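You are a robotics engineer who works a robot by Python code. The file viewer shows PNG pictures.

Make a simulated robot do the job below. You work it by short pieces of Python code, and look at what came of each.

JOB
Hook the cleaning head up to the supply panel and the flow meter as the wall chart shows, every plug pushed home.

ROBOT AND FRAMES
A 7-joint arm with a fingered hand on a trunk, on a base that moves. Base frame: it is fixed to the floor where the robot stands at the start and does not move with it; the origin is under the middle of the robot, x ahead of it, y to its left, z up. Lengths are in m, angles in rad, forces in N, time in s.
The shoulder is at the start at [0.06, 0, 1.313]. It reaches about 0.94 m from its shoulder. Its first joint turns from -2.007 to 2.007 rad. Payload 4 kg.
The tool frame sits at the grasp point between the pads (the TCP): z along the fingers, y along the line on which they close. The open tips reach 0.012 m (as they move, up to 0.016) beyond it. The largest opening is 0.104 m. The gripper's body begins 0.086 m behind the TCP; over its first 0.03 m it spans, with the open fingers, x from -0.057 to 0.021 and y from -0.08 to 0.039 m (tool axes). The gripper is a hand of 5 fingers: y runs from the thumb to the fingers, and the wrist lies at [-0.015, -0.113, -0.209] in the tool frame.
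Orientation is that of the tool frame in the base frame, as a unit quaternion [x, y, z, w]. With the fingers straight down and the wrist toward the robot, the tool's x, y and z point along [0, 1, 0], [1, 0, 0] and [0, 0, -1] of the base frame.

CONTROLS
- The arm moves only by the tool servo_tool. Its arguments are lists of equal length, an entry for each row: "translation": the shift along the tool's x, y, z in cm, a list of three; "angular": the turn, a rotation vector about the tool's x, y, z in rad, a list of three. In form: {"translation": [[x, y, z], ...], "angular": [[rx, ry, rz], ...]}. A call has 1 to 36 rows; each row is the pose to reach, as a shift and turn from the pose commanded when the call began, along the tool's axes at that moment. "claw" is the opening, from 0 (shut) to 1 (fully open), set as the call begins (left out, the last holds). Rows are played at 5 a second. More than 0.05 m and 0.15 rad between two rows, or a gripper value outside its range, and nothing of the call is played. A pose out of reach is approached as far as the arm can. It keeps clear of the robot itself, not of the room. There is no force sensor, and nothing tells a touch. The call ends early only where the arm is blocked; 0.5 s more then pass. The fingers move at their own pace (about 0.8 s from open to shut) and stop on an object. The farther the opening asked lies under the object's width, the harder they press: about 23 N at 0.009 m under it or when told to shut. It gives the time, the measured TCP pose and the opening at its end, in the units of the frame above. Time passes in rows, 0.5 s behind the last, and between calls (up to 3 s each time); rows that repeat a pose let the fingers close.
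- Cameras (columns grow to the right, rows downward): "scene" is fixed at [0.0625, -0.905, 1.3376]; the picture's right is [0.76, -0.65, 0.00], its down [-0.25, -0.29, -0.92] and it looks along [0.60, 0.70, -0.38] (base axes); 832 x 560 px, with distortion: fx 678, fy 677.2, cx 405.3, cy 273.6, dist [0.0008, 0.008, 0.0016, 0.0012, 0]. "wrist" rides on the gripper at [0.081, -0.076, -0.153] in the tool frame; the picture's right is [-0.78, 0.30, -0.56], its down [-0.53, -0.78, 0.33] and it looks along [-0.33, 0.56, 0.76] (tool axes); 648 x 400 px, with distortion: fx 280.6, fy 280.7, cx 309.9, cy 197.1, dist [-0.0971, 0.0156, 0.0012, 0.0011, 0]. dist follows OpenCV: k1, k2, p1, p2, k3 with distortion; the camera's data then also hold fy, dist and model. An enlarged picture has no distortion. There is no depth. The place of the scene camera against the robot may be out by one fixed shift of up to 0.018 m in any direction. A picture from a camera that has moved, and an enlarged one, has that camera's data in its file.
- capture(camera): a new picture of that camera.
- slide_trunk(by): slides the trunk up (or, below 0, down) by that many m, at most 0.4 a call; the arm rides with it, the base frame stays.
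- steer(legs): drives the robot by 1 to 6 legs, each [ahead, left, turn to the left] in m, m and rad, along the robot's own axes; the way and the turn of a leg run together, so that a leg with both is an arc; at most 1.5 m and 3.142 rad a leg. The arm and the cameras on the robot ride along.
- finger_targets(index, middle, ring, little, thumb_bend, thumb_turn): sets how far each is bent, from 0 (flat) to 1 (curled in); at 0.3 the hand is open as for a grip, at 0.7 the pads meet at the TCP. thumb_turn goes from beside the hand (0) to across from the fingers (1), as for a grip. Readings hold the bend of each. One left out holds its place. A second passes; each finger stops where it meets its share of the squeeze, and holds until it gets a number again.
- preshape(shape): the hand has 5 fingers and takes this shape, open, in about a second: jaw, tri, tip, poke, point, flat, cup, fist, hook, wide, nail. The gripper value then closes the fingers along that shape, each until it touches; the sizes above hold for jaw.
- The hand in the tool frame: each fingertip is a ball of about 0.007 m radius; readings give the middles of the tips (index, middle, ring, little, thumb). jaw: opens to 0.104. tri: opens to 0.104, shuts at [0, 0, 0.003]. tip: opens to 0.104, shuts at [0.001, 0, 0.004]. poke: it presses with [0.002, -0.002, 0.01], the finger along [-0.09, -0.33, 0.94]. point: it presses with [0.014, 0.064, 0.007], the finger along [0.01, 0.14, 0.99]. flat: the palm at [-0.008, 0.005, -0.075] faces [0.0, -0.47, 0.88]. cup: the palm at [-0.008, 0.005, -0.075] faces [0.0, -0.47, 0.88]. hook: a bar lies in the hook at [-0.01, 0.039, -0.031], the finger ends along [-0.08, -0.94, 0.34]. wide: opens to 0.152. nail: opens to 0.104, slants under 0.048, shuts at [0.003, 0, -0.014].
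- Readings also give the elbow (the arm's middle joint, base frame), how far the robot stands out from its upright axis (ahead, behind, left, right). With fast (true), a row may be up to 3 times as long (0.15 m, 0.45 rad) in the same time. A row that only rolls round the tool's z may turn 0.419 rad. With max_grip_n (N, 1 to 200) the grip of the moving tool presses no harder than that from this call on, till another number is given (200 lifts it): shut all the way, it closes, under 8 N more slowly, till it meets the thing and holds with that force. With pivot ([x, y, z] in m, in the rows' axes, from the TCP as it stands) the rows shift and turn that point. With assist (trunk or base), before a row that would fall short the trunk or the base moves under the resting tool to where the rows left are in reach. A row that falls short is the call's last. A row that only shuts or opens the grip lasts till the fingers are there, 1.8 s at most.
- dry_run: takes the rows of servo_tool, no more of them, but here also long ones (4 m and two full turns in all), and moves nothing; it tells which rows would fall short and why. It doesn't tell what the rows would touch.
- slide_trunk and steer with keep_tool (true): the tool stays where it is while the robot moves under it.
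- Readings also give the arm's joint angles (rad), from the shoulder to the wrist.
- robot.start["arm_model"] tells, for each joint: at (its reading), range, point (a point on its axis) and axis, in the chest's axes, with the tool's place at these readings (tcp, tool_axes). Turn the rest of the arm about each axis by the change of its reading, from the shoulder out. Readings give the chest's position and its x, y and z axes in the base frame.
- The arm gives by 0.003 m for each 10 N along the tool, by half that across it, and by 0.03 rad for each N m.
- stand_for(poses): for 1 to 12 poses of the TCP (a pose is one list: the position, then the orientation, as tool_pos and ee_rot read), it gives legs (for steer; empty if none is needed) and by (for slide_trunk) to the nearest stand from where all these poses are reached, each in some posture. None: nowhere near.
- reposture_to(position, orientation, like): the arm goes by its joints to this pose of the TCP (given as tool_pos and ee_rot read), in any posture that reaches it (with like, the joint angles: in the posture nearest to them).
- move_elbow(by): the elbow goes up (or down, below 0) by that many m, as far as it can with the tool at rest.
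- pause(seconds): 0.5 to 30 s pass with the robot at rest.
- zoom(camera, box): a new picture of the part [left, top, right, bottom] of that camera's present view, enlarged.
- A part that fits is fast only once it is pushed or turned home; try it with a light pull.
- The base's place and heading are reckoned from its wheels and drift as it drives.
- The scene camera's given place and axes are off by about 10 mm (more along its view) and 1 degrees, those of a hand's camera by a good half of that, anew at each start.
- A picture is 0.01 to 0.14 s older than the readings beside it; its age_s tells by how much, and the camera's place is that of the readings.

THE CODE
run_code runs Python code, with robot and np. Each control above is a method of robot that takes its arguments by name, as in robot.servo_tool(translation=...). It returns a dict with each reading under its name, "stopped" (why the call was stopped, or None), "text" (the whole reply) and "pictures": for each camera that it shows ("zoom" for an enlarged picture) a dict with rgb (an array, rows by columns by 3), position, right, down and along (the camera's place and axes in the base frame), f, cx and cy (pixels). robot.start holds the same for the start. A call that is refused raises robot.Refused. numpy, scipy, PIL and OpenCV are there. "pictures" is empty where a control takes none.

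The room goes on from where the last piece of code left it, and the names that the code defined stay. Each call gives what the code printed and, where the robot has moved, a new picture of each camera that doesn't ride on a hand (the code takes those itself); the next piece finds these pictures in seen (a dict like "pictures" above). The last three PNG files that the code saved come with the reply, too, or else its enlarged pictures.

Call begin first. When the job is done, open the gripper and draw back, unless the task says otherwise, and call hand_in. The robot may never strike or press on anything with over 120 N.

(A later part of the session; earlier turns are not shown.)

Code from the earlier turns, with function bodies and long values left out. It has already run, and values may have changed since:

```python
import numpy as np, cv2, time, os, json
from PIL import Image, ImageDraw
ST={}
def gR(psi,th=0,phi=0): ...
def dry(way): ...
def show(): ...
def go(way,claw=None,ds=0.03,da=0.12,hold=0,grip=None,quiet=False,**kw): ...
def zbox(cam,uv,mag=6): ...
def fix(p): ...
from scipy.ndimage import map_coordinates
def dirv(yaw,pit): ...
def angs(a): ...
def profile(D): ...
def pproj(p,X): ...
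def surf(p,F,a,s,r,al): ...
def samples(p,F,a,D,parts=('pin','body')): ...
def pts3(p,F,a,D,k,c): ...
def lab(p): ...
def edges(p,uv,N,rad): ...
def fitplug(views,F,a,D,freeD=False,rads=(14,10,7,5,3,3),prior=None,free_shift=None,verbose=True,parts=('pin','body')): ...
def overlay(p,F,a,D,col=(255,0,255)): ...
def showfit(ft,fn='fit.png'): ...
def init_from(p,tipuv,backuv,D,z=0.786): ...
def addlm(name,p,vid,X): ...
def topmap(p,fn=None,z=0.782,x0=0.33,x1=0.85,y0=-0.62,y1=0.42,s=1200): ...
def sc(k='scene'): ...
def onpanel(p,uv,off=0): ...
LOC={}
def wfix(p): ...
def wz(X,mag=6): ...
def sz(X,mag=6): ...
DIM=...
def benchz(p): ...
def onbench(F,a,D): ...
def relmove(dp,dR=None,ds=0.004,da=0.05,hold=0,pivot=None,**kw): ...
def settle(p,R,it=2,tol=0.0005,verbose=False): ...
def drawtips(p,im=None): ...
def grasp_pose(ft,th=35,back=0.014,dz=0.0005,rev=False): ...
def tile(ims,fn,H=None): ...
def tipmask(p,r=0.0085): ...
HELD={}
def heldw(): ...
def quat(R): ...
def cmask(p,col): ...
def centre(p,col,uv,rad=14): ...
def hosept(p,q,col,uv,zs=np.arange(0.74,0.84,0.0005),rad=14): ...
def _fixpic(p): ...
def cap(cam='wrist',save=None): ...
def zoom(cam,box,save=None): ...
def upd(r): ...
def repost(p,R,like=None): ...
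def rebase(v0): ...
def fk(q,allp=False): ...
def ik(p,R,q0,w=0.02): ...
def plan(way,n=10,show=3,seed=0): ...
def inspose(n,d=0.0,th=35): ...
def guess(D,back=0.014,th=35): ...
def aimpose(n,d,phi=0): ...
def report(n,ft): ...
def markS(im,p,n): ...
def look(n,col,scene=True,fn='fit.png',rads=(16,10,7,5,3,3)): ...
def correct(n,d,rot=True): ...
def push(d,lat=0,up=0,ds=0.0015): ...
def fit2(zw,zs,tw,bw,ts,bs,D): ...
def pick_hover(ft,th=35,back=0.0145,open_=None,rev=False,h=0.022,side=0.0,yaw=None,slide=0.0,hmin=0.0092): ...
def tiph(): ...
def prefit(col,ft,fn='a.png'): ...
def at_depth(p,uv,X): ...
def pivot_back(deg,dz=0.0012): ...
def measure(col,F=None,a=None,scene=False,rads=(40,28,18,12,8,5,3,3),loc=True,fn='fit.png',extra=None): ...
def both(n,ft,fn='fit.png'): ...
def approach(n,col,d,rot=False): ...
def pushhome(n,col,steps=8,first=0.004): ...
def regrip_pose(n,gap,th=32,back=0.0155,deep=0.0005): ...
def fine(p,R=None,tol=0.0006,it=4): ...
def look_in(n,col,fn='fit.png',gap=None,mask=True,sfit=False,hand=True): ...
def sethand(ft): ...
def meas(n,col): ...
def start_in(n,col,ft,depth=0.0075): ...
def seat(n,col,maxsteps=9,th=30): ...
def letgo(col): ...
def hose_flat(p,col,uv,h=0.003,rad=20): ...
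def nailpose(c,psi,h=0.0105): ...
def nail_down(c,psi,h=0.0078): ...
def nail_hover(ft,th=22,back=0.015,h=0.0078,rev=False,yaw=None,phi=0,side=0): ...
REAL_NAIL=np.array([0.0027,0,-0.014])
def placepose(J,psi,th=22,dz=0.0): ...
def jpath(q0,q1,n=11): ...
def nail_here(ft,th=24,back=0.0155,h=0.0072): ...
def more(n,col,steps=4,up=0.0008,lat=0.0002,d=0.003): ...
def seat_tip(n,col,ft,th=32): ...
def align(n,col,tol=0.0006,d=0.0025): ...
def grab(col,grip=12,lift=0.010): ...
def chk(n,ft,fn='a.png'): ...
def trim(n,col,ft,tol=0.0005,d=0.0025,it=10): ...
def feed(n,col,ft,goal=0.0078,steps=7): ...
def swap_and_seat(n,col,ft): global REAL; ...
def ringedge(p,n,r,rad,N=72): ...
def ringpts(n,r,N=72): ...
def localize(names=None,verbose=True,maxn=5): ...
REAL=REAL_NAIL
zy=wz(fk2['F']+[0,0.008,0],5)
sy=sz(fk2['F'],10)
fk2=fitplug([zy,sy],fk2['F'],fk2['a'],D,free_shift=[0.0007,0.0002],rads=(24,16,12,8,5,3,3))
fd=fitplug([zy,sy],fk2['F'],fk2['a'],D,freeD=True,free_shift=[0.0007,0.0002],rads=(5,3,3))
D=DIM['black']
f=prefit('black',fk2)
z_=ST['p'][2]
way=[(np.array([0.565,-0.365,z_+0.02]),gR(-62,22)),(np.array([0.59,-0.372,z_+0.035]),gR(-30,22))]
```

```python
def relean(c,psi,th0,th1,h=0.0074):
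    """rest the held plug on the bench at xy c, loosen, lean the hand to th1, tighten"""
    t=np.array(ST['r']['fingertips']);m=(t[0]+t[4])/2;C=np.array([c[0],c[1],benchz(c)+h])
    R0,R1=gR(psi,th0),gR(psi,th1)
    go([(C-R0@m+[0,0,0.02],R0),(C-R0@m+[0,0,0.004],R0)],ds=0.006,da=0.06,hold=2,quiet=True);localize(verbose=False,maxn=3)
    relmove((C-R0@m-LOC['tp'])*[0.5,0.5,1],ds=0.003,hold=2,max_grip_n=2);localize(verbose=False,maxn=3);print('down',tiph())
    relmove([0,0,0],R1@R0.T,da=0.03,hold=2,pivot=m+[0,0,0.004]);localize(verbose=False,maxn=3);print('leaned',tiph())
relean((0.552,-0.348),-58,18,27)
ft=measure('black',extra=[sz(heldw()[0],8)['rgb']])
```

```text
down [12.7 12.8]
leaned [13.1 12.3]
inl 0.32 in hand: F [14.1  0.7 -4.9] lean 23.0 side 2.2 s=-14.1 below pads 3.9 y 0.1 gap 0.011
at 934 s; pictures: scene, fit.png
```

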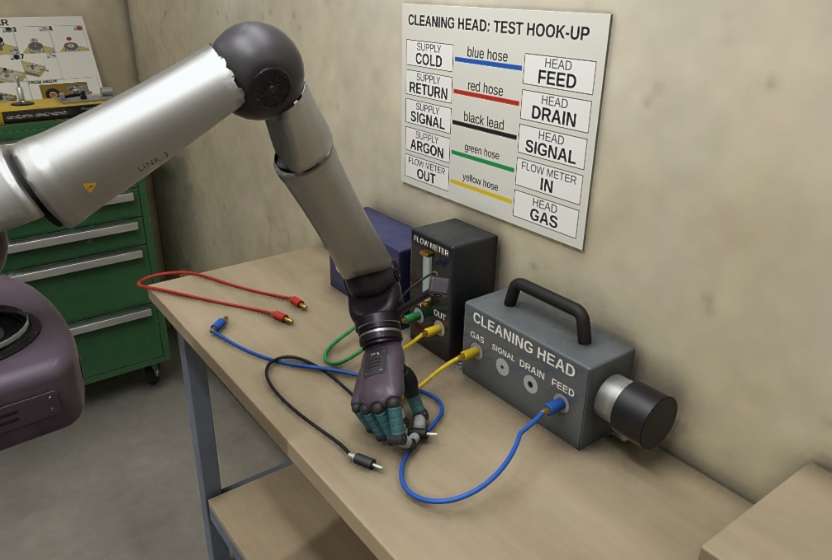

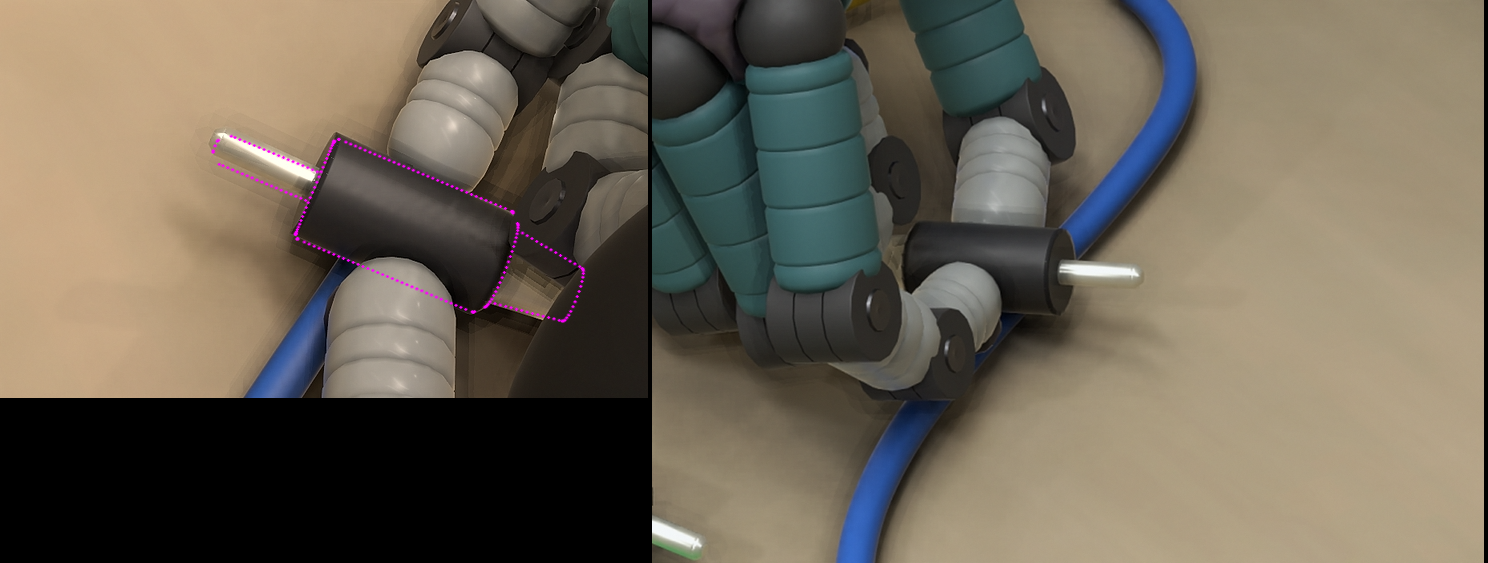

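```python
relmove([0,0,0.002],hold=2,max_grip_n=6)
relmove([0,0,0.014],hold=2,max_grip_n=12)
ft=measure('black',extra=[sz(heldw()[0],8)['rgb']]);topmap(cap('scene'),'map.png');print(ST['r']['fingertips'])
```

```text
inl 0.33 in hand: F [15.4 -2.5 -5.9] lean 17.9 side -4.5 s=-14.7 below pads 3.8 y -1.3 gap 0.0071
[[0.0036, 0.0095, -0.013], [-0.009, -0.0018, -0.058], [-0.0245, -0.0035, -0.0653], [-0.0373, -0.0065, -0.0691], [0.0017, -0.0141, -0.0153]]
at 936 s; pictures: scene, fit.png, map.png
```

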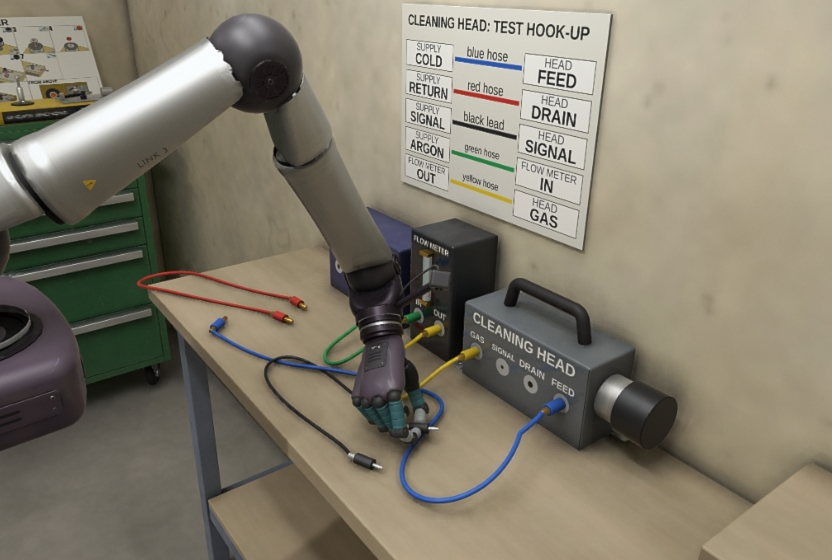

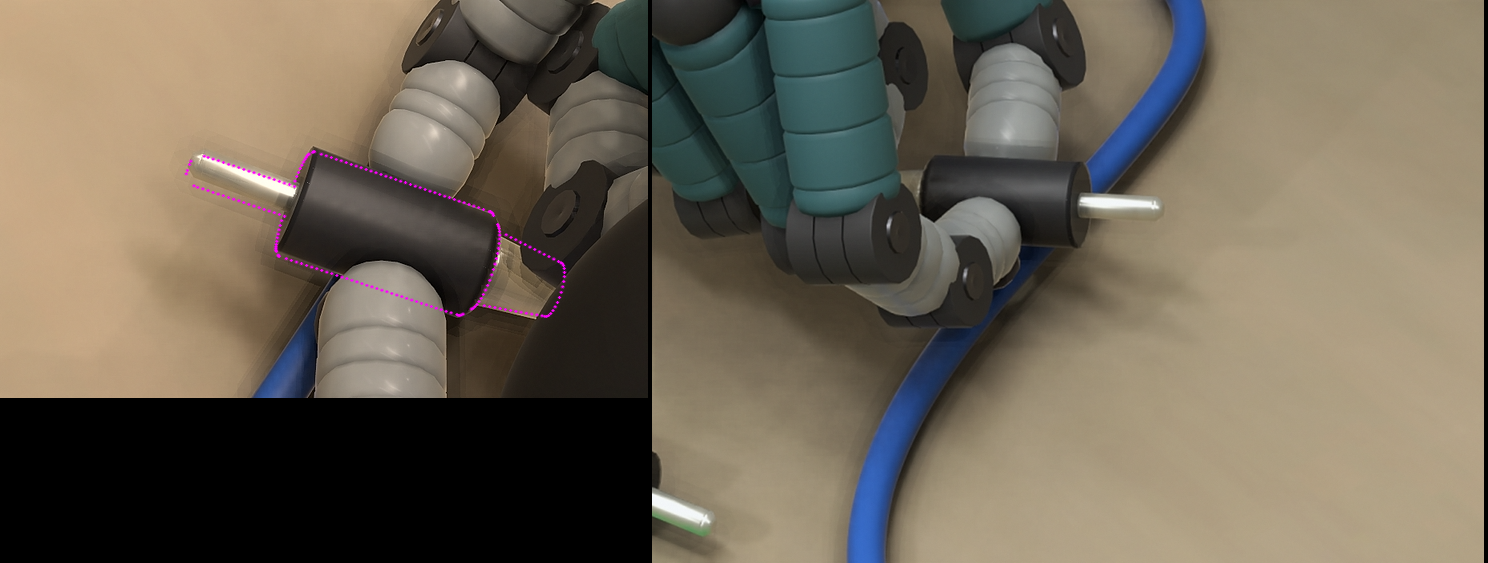

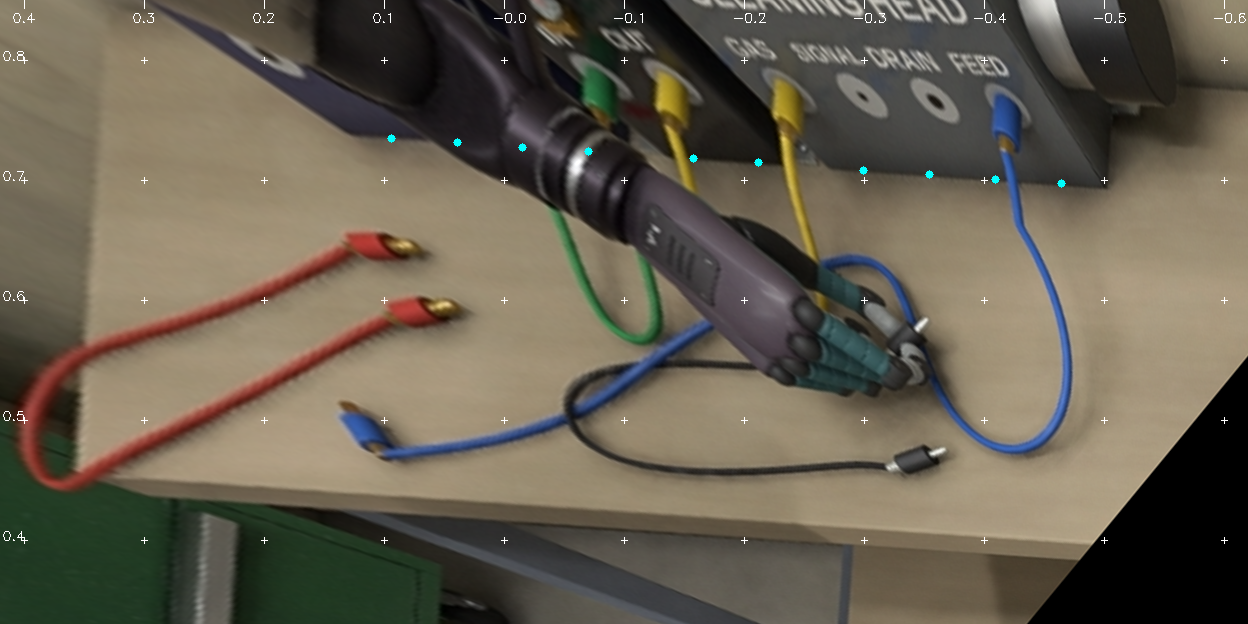

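```python
way=[placepose((0.57,-0.355),-45,th=20,dz=0.018),placepose((0.605,-0.385),-35,th=19,dz=0.014)]
print(dry(way)['text'][:60])
go(way,ds=0.006,da=0.06,hold=2)
ft=measure('black',extra=[sz(heldw()[0],4)['rgb']]);print(LOC['inl']);topmap(cap('scene'),'map.png');
```

```text
every row is in reach
fingertips at the last pose, as now be
at [ 0.6234 -0.3984  0.7882] err mm [0.8 0.4 0.4] rot deg [ 0.23 -0.01 -0.36] gap 0.0071
inl 0.27 in hand: F [15.7 -2.7 -6.3] lean 18.6 side -3.2 s=-14.9 below pads 3.1 y -1.9 gap 0.0071
{'HSIG': 72, 'DRAIN': 72, 'FEED': 55}
at 946 s; pictures: scene, fit.png, map.png
```

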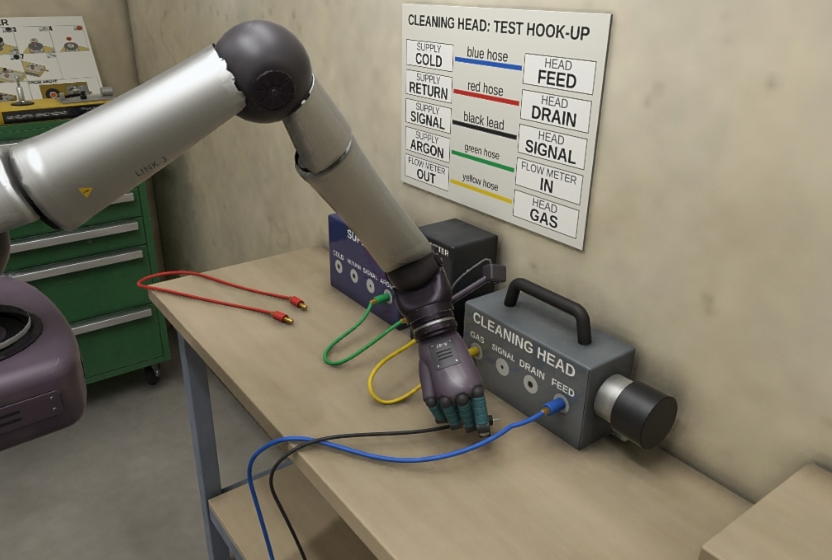

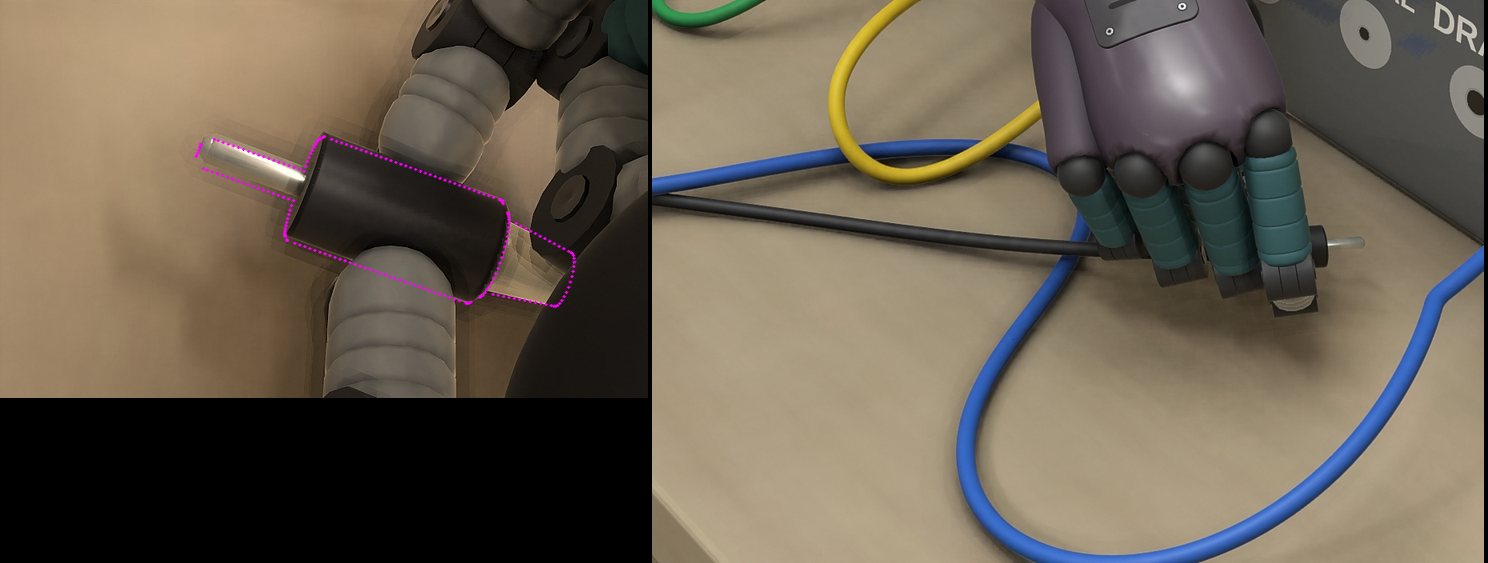

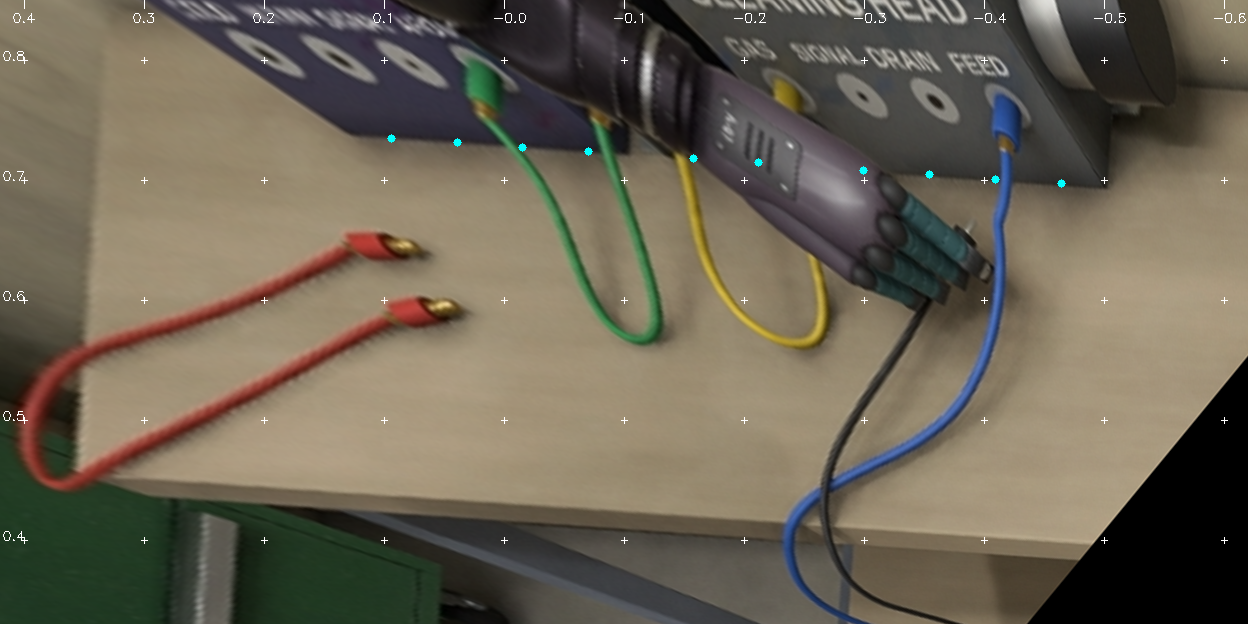

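```python
upd(robot.pause(seconds=3))
w=cap('wrist','w.png')
Image.fromarray(zoom('scene',[190,400,430,560])['rgb']).save('b.png')
ft=measure('black',extra=[sz(heldw()[0],4)['rgb']]);print(ST['r']['chest position'],ST['r']['text'][:1500])
```

```text
inl 0.27 in hand: F [11.4  1.1  0.2] lean 15.5 side -4.8 s=-12.1 below pads 11.3 y 2.1 gap 0.0071
[0.0497, -0.1461, 1.1027] clock: 952.7
tool_pos: [0.6213, -0.3963, 0.7883]
ee_rot: [0.941, -0.293, 0.158, 0.051]
finger_gap: 0.0071
shape: nail
bend: [0.74, 1.0, 1.0, 1.0, 0.5, 1.0]
fingertips: [[0.0036, 0.0095, -0.013], [-0.009, -0.0018, -0.058], [-0.0245, -0.0035, -0.0653], [-0.0373, -0.0065, -0.0691], [0.0017, -0.0141, -0.0153]]
joint angles: [0.403, 1.122, 0.3, 1.403, 1.899, -1.077, -0.234]
elbow: [0.3951, -0.2707, 1.2532]
trunk travel left (down, up): [-0.683, 0.307]
robot x, y, heading: [0.0484, -0.1469, -0.0]
stands out: [0.63, 0.276, 0.276, 0.292]
chest position: [0.0497, -0.1461, 1.1027]
chest axes: [[1.0, -0.0015, -0.0019], [0.0015, 1.0, 0.0001], [0.0019, -0.0001, 1.0]]
at 953 s; pictures: scene, w.png, b.png, fit.png
```

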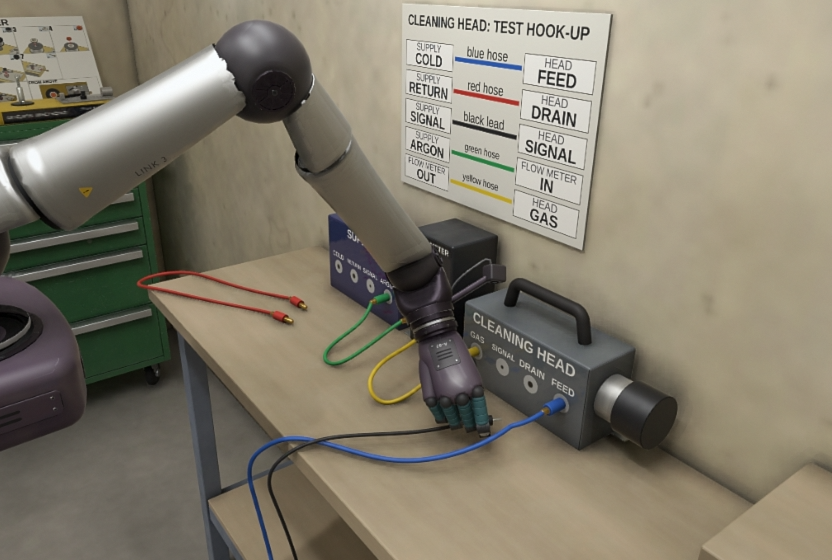

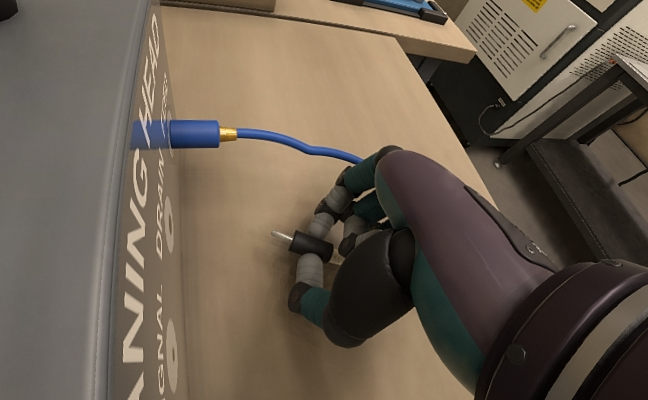

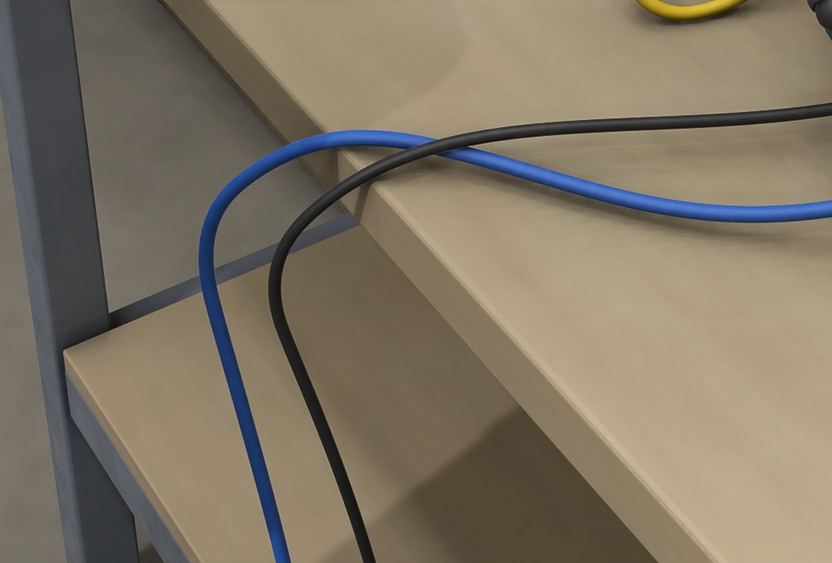

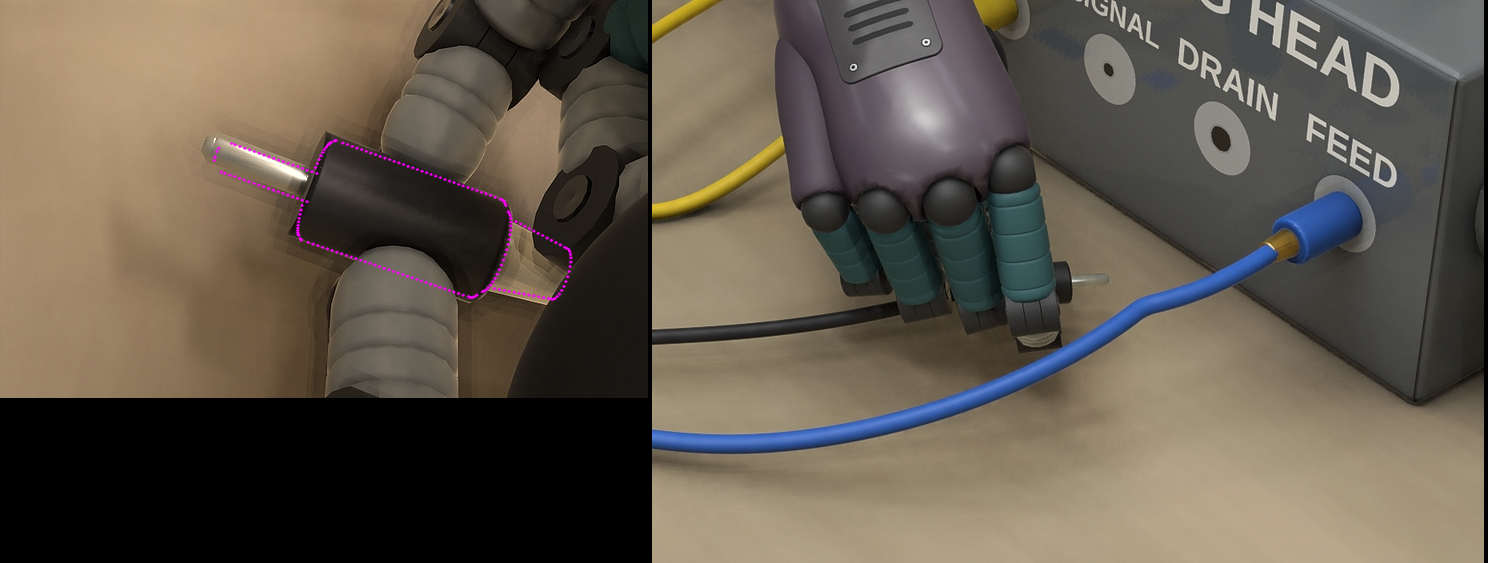

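```python
edges_std=edges
def edges(p,uv,N,rad):
    if not p.get('dark'): return edges_std(p,uv,N,rad)
    if 'lg' not in p: p['lg']=cv2.GaussianBlur(np.minimum(p['rgb'].astype(np.float32).mean(2),115),(0,0),0.9)
    L=p['lg'];t=np.arange(-rad-1,rad+1.01,0.5);Tn=np.c_[-N[:,1],N[:,0]];V=0
    for o in (-1.5,0,1.5):
        Q=uv[:,None,:]+N[:,None,:]*t[None,:,None]+o*Tn[:,None,:];V=V+map_coordinates(L,[Q[...,1],Q[...,0]],order=1,mode='nearest')/3
    G=(V[:,4:]-V[:,:-4])/2;tt=t[2:-2]
    lm=np.zeros_like(G);lm[:,1:-1]=np.where((G[:,1:-1]>=G[:,2:])&(G[:,1:-1]>=G[:,:-2]),np.maximum(G[:,1:-1],0),0)
    sc=np.minimum(lm,20)*np.exp(-0.5*(tt/(0.9*rad))**2);j=np.clip(sc.argmax(1),1,len(tt)-2);I=np.arange(len(uv))
    # sub-pixel position from the unclipped picture
    if 'lu' not in p: p['lu']=cv2.GaussianBlur(p['rgb'].astype(np.float32).mean(2),(0,0),0.9)
    s=tt[j][:,None]+np.arange(-3,3.01,0.25)[None];Q=uv[:,None,:]+N[:,None,:]*s[...,None]
    U=map_coordinates(p['lu'],[Q[...,1],Q[...,0]],order=1,mode='nearest');g=np.maximum(np.diff(U,axis=1),0)**2;pos=(g*(s[:,1:]+s[:,:-1])/2).sum(1)/(g.sum(1)+1e-9)
    w=np.clip((lm[I,j]-2)/6,0,1);h,W=L.shape;w*=(uv[:,0]>3)&(uv[:,0]<W-4)&(uv[:,1]>3)&(uv[:,1]<h-4)
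    if p.get('mask') is not None: w*=1-p['mask'][np.clip(uv[:,1].astype(int),0,h-1),np.clip(uv[:,0].astype(int),0,W-1)]
    return uv+N*np.where(w>0,pos,0)[:,None],w
measure_std=measure
def measure(col,F=None,a=None,loc=True,fn='fit.png',extra=None,**k):
    if col!='black': return measure_std(col,F=F,a=a,loc=loc,fn=fn,extra=extra,**k)
    if loc: localize(verbose=False,maxn=3)
    if F is None: F,a=heldw()
    z=tipmask(wz(F-a*0.005,5));z['dark']=True;D=DIM[col]
    ft=fitplug([z],F,a,D,rads=(20,14,10,7,5,3,3),verbose=False,parts=('body',))
    z['dark']=False;f2=fitplug([z],ft['F'],ft['a'],D,rads=(2.5,2),verbose=False)
    print('inl %.2f/%.2f'%(ft['inl'],f2['inl']),'d',np.round((f2['F']-ft['F'])*1e3,1),end=' ')
    if np.linalg.norm(f2['F']-ft['F'])<0.0015: f2['inl']=ft['inl'];ft=f2
    sethand(ft);ft['im']=overlay(z,ft['F'],ft['a'],D)
    if fn: tile([ft['im']]+(extra or []),fn)
    return ft
HELD.update(F=np.array([0.0163,-0.0025,-0.007]),a=dirv(-3,18))
ft=measure('black')
way=[(np.array([0.60,-0.38,0.86]),gR(-25,25)),(np.array([0.52,-0.35,1.0]),gR(-10,40)),(np.array([0.46,-0.33,1.15]),gR(0,55)),(np.array([0.45,-0.33,1.42]),gR(0,58)),(np.array([0.62,-0.02,1.40]),gR(0,55)),(np.array([0.53,-0.15,1.10]),gR(-10,45)),(np.array([0.60,-0.38,0.82]),gR(-20,22))]
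print(dry(way)['text'][:900])
```

```text
inl 0.40/0.44 d [-0.2 -0.1 -0.4] in hand: F [14.5 -1.  -4.6] lean 14.6 side -3.6 s=-13.8 below pads 6.1 y -0.2 gap 0.0071
would fall short: row 4, 5 (row 4: joint 3 at its end (1 is at the shoulder); short by 0.087 m and 0.035 rad; another posture of the arm reaches the last pose; with assist the robot looks for a place from which the rows are in reach)
fingertips at the last pose, as now bent (base frame): [[0.592, -0.387, 0.833], [0.57, -0.366, 0.87], [0.554, -0.358, 0.871], [0.543, -0.352, 0.871], [0.599, -0.364, 0.835]]
at 953 s; pictures: scene, fit.png
```

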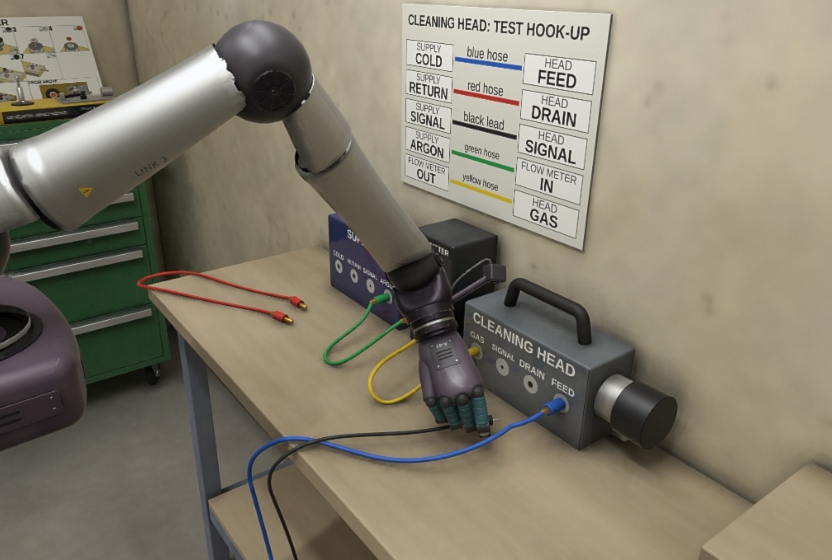

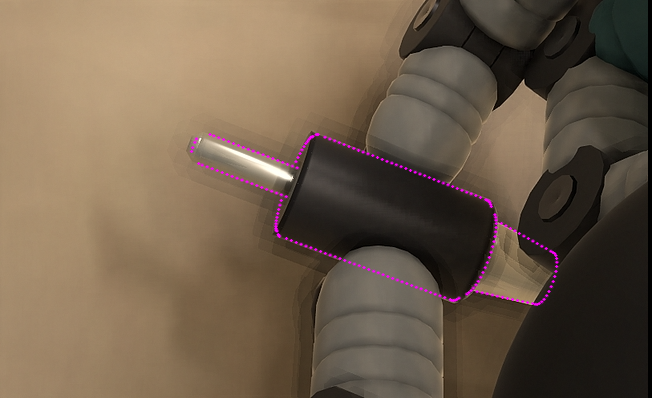

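```python
z=ft['views'][0];res=[]
def inhand(lean,side,s,off,y):
    a=np.array([np.cos(np.radians(lean))*np.cos(np.radians(side)),np.sin(np.radians(side)),np.sin(np.radians(lean))*np.cos(np.radians(side))])
    F=REAL+np.array([0,y,0])+a*s+off*np.array([-a[2],0,a[0]]);return LOC['tp']+LOC['tR']@F,LOC['tR']@a
z['dark']=True
for lean in (6,12,18):
  for off in (0.0,0.002):
    F,a=inhand(lean,-3,0.015,off,-0.002)
    g=fitplug([z],F,a,D,rads=(10,7,5,3,3),verbose=False,parts=('body',));print(lean,off,'%.2f'%g['inl'],end=' ');sethand(g);res.append(g)
g=max(res,key=lambda g:g['inl']);sethand(g)
im=overlay(z,g['F'],g['a'],D);im2=z['rgb'].copy();im2[z['mask']>0]//=2
Image.fromarray(np.concatenate([im,im2],1)).resize((1944,597),Image.LANCZOS).save('a.png')
```

```text
6 0.0 0.36 in hand: F [15.4 -1.6 -5.8] lean 16.7 side -2.1 s=-14.6 below pads 4.2 y -1.1 gap 0.0071
6 0.002 0.36 in hand: F [15.4 -1.6 -5.8] lean 16.6 side -2.2 s=-14.5 below pads 4.3 y -1.0 gap 0.0071
12 0.0 0.43 in hand: F [14.1 -0.6 -3.6] lean 22.8 side 0.5 s=-14.5 below pads 5.1 y -0.7 gap 0.0071
12 0.002 0.36 in hand: F [15.4 -1.6 -5.8] lean 16.6 side -2.2 s=-14.5 below pads 4.3 y -1.0 gap 0.0071
18 0.0 0.40 in hand: F [14.8 -1.2 -5. ] lean 15.3 side -3.1 s=-14.1 below pads 5.5 y -0.5 gap 0.0071
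18 0.002 0.38 in hand: F [15.2 -1.5 -5.5] lean 16.1 side -2.5 s=-14.4 below pads 4.7 y -0.8 gap 0.0071
in hand: F [14.1 -0.6 -3.6] lean 22.8 side 0.5 s=-14.5 below pads 5.1 y -0.7 gap 0.0071
at 953 s; pictures: a.png
```

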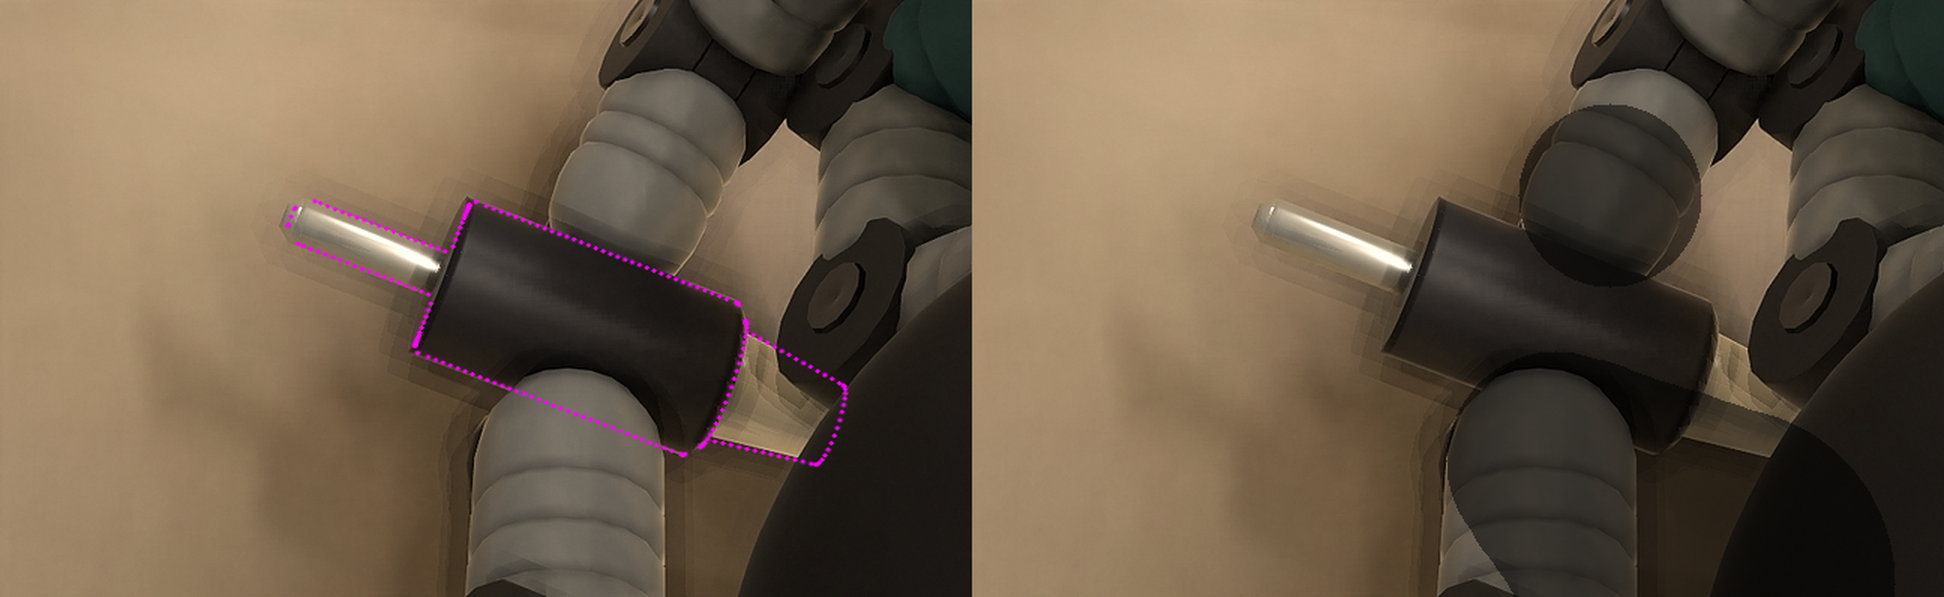

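```python
F,a=inhand(19,-2,0.0153,0.002,-0.002)
z6=tipmask(wz(F-a*0.006,6));z6['dark']=True
k,c,uv,N=samples(z6,F,a,D,('body',))[0][0];q,wt=edges(z6,uv,N,8)
im=cv2.resize((255*(z6['rgb']/255.)**0.6).astype(np.uint8),None,fx=3,fy=3,interpolation=cv2.INTER_CUBIC)
for u,qq,ww in zip(uv,q,wt):
    cv2.circle(im,(int(u[0]*3+1),int(u[1]*3+1)),2,(255,0,255),-1)
    if ww>0.3: cv2.circle(im,(int(qq[0]*3+1),int(qq[1]*3+1)),2,(0,255,0),-1)
Image.fromarray(im[150:1100,350:1900]).save('a.png');print(z6['f'],z6['cx'],z6['cy'],z6.get('dist'),z6.get('fy'))
```

```text
1643.4 383.3 -75.9 None None
at 953 s; pictures: a.png
```

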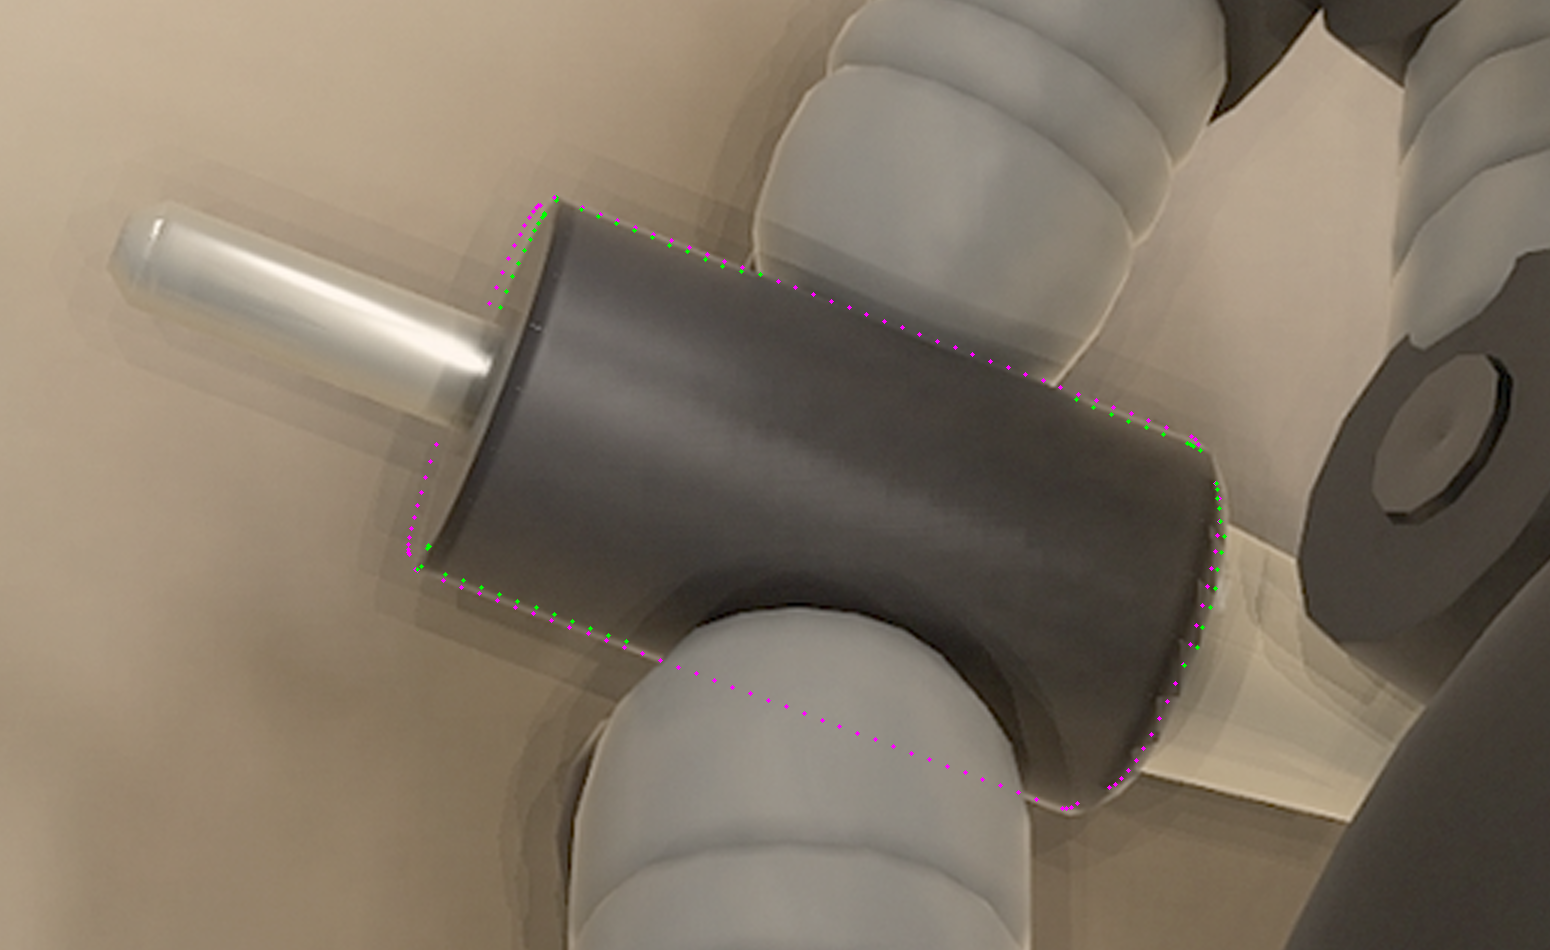

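```python
F,a=inhand(19,-2,0.0153,0.002,-0.002);sethand(dict(F=F,a=a,D=D))
way=[(np.array([0.605,-0.385,0.86]),gR(-28,25)),(np.array([0.54,-0.36,0.99]),gR(-15,38)),(np.array([0.47,-0.34,1.12]),gR(-10,50))]
t=dry(way+[(np.array([0.62,-0.02,1.12]),gR(0,50)),(np.array([0.60,-0.04,1.0]),gR(0,45))])['text'];print(t[:300])
if t.startswith('every'):
    go(way,ds=0.012,da=0.05,hold=2);show()
    w=cap('wrist');Image.fromarray(zoom('wrist',zbox('wrist',(315,245),4))['rgb']).save('a.png')
```

```text
in hand: F [16.5 -2.5 -7.1] lean 19.0 side -2.0 s=-15.4 below pads 2.0 y -2.0 gap 0.0071
every row is in reach
fingertips at the last pose, as now bent (base frame): [[0.591, -0.048, 1.012], [0.551, -0.036, 1.036], [0.535, -0.034, 1.029], [0.523, -0.032, 1.024], [0.589, -0.024, 1.013]]
at [ 0.4681 -0.341   1.118 ] err mm [1.9 1.  2. ] rot deg [-0.43  0.08  0.45] gap 0.0071
p [ 0.4681 -0.341   1.118 ] gap 0.0071 q [0.51, -0.197, 0.244, 2.382, 1.679, -0.546, -0.143] elbow [0.0472, -0.1145, 1.4463]
at 961 s; pictures: scene, a.png
```

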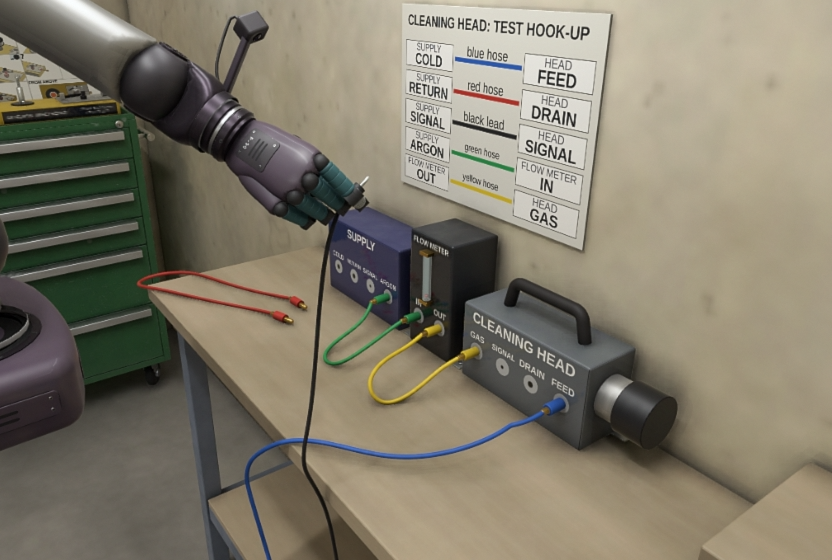

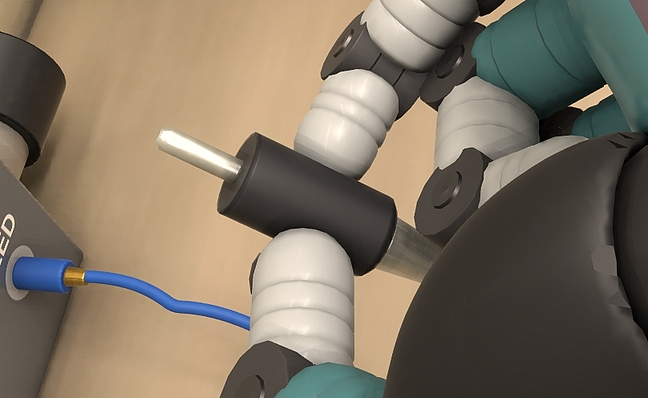

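```python
way=[(np.array([0.50,-0.35,1.12]),gR(-12,70))]
t=dry(way)['text'];print(t[:300])
if t.startswith('every'):
    go(way,ds=0.012,da=0.05,hold=1);show()
    upd(robot.slide_trunk(by=0.15));show()
    Image.fromarray(zoom('wrist',zbox('wrist',(315,245),4))['rgb']).save('a.png')
```

```text
every row is in reach
fingertips at the last pose, as now bent (base frame): [[0.486, -0.355, 1.129], [0.443, -0.334, 1.133], [0.431, -0.329, 1.12], [0.423, -0.325, 1.111], [0.488, -0.331, 1.129]]
at [ 0.5017 -0.3492  1.1224] err mm [-1.7 -0.8 -2.4] rot deg [ 0.18  0.01 -0.23] gap 0.0071
p [ 0.5017 -0.3492  1.1224] gap 0.0071 q [0.49, 0.014, 0.272, 2.456, 0.942, -0.819, 0.801] elbow [0.1115, -0.1491, 1.4534]
p [ 0.5025 -0.3499  1.2717] gap 0.0071 q [0.475, 0.021, 0.257, 2.456, 0.939, -0.824, 0.808] elbow [0.114, -0.1489, 1.6059]
at 967 s; pictures: scene, a.png
```

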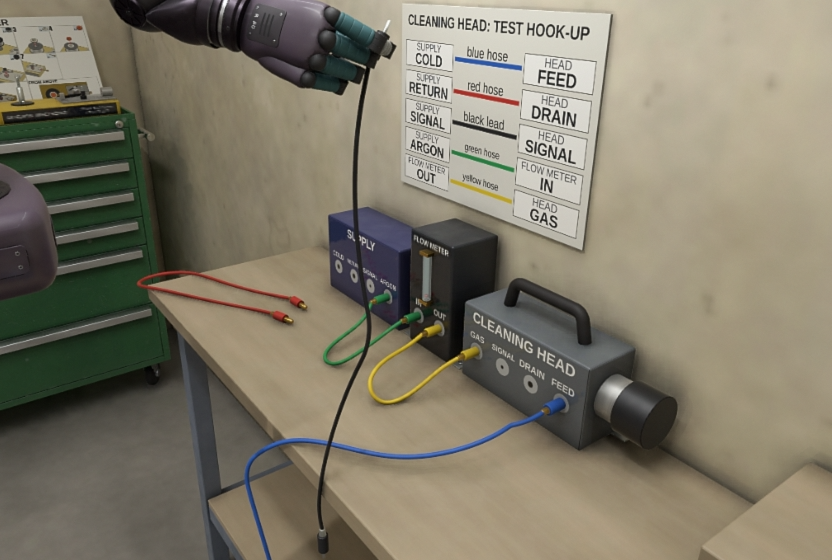

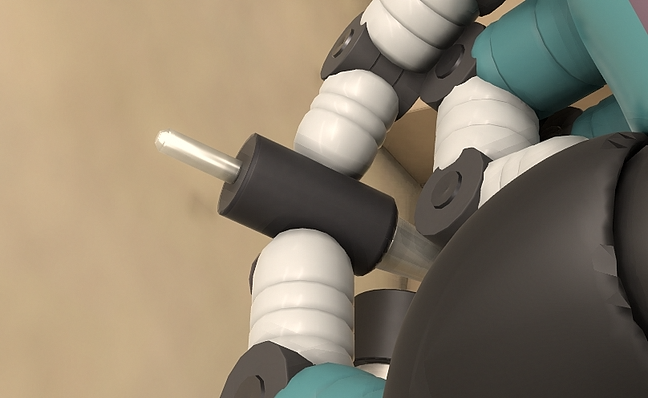

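```python
upd(robot.slide_trunk(by=0.07));s1=zoom('scene',[240,380,480,540])['rgb']
upd(robot.slide_trunk(by=0.08));upd(robot.pause(seconds=2));show()
s2=zoom('scene',[240,340,480,500])['rgb'];tile([s1,s2],'b.png')
Image.fromarray(zoom('wrist',zbox('wrist',(315,245),4))['rgb']).save('a.png')
```

```text
p [ 0.5018 -0.3485  1.4219] gap 0.0071 q [0.51, 0.016, 0.291, 2.456, 0.942, -0.82, 0.803] elbow [0.112, -0.1498, 1.7554]
at 976 s; pictures: scene, b.png, a.png
```

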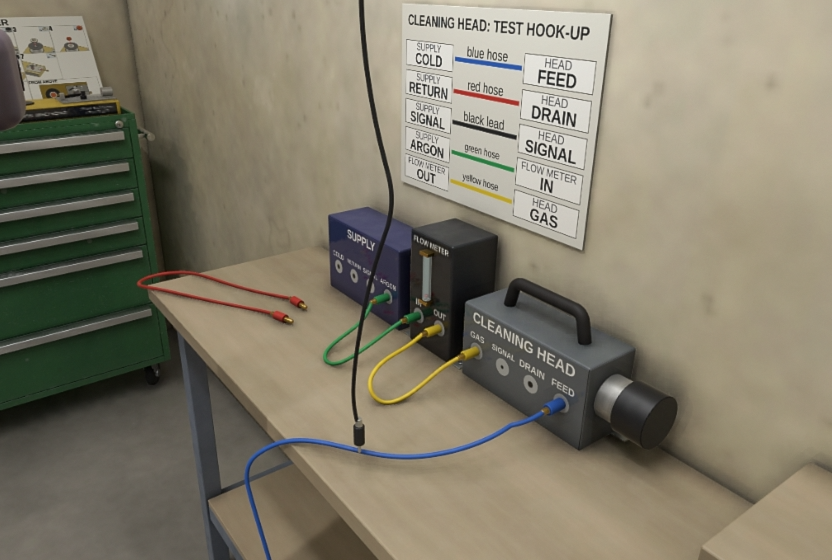

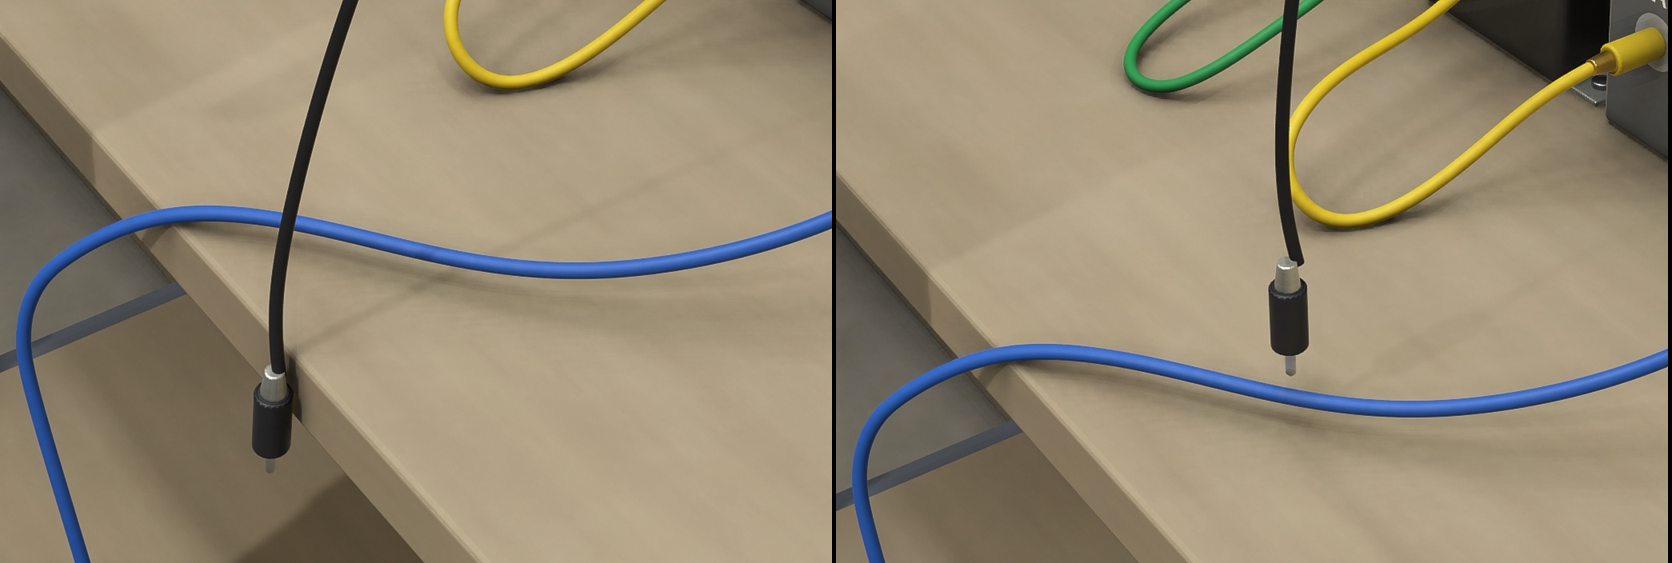

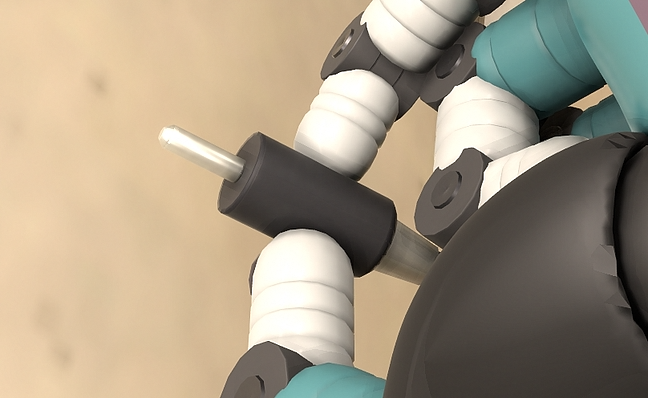

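```python
way=[(np.array([0.52,-0.33,1.435]),gR(-12,70)),(np.array([0.54,-0.03,1.435]),gR(-12,70)),(np.array([0.655,0.0,1.43]),gR(-12,70))]
lay=[(np.array(p),gR(h,l)) for p,h,l in [((0.655,0.0,1.395),-12,70),((0.60,-0.015,1.345),-12,70),((0.51,-0.07,1.235),-15,62),((0.475,-0.14,1.15),-20,55),((0.47,-0.215,1.07),-25,48)]]
t=dry(way+lay)['text'];print(t[:400])
if t.startswith('every'):
    go(way,ds=0.011,da=0.05,hold=8);show()
    w=cap('wrist','w.png');Image.fromarray(zoom('scene',[220,220,460,380])['rgb']).save('a.png')
```

```text
every row is in reach
fingertips at the last pose, as now bent (base frame): [[0.457, -0.219, 1.081], [0.424, -0.191, 1.102], [0.411, -0.182, 1.095], [0.401, -0.176, 1.089], [0.465, -0.197, 1.082]]
at [ 0.6548 -0.0005  1.43  ] err mm [ 0.2  0.5 -0. ] rot deg [0.33 0.06 0.16] gap 0.0072
p [ 0.6548 -0.0005  1.43  ] gap 0.0072 q [-0.234, 0.675, 0.632, 1.618, 1.525, -1.686, 0.422] elbow [0.3205, -0.0955, 1.6769]
at 993 s; pictures: scene, w.png, a.png
```

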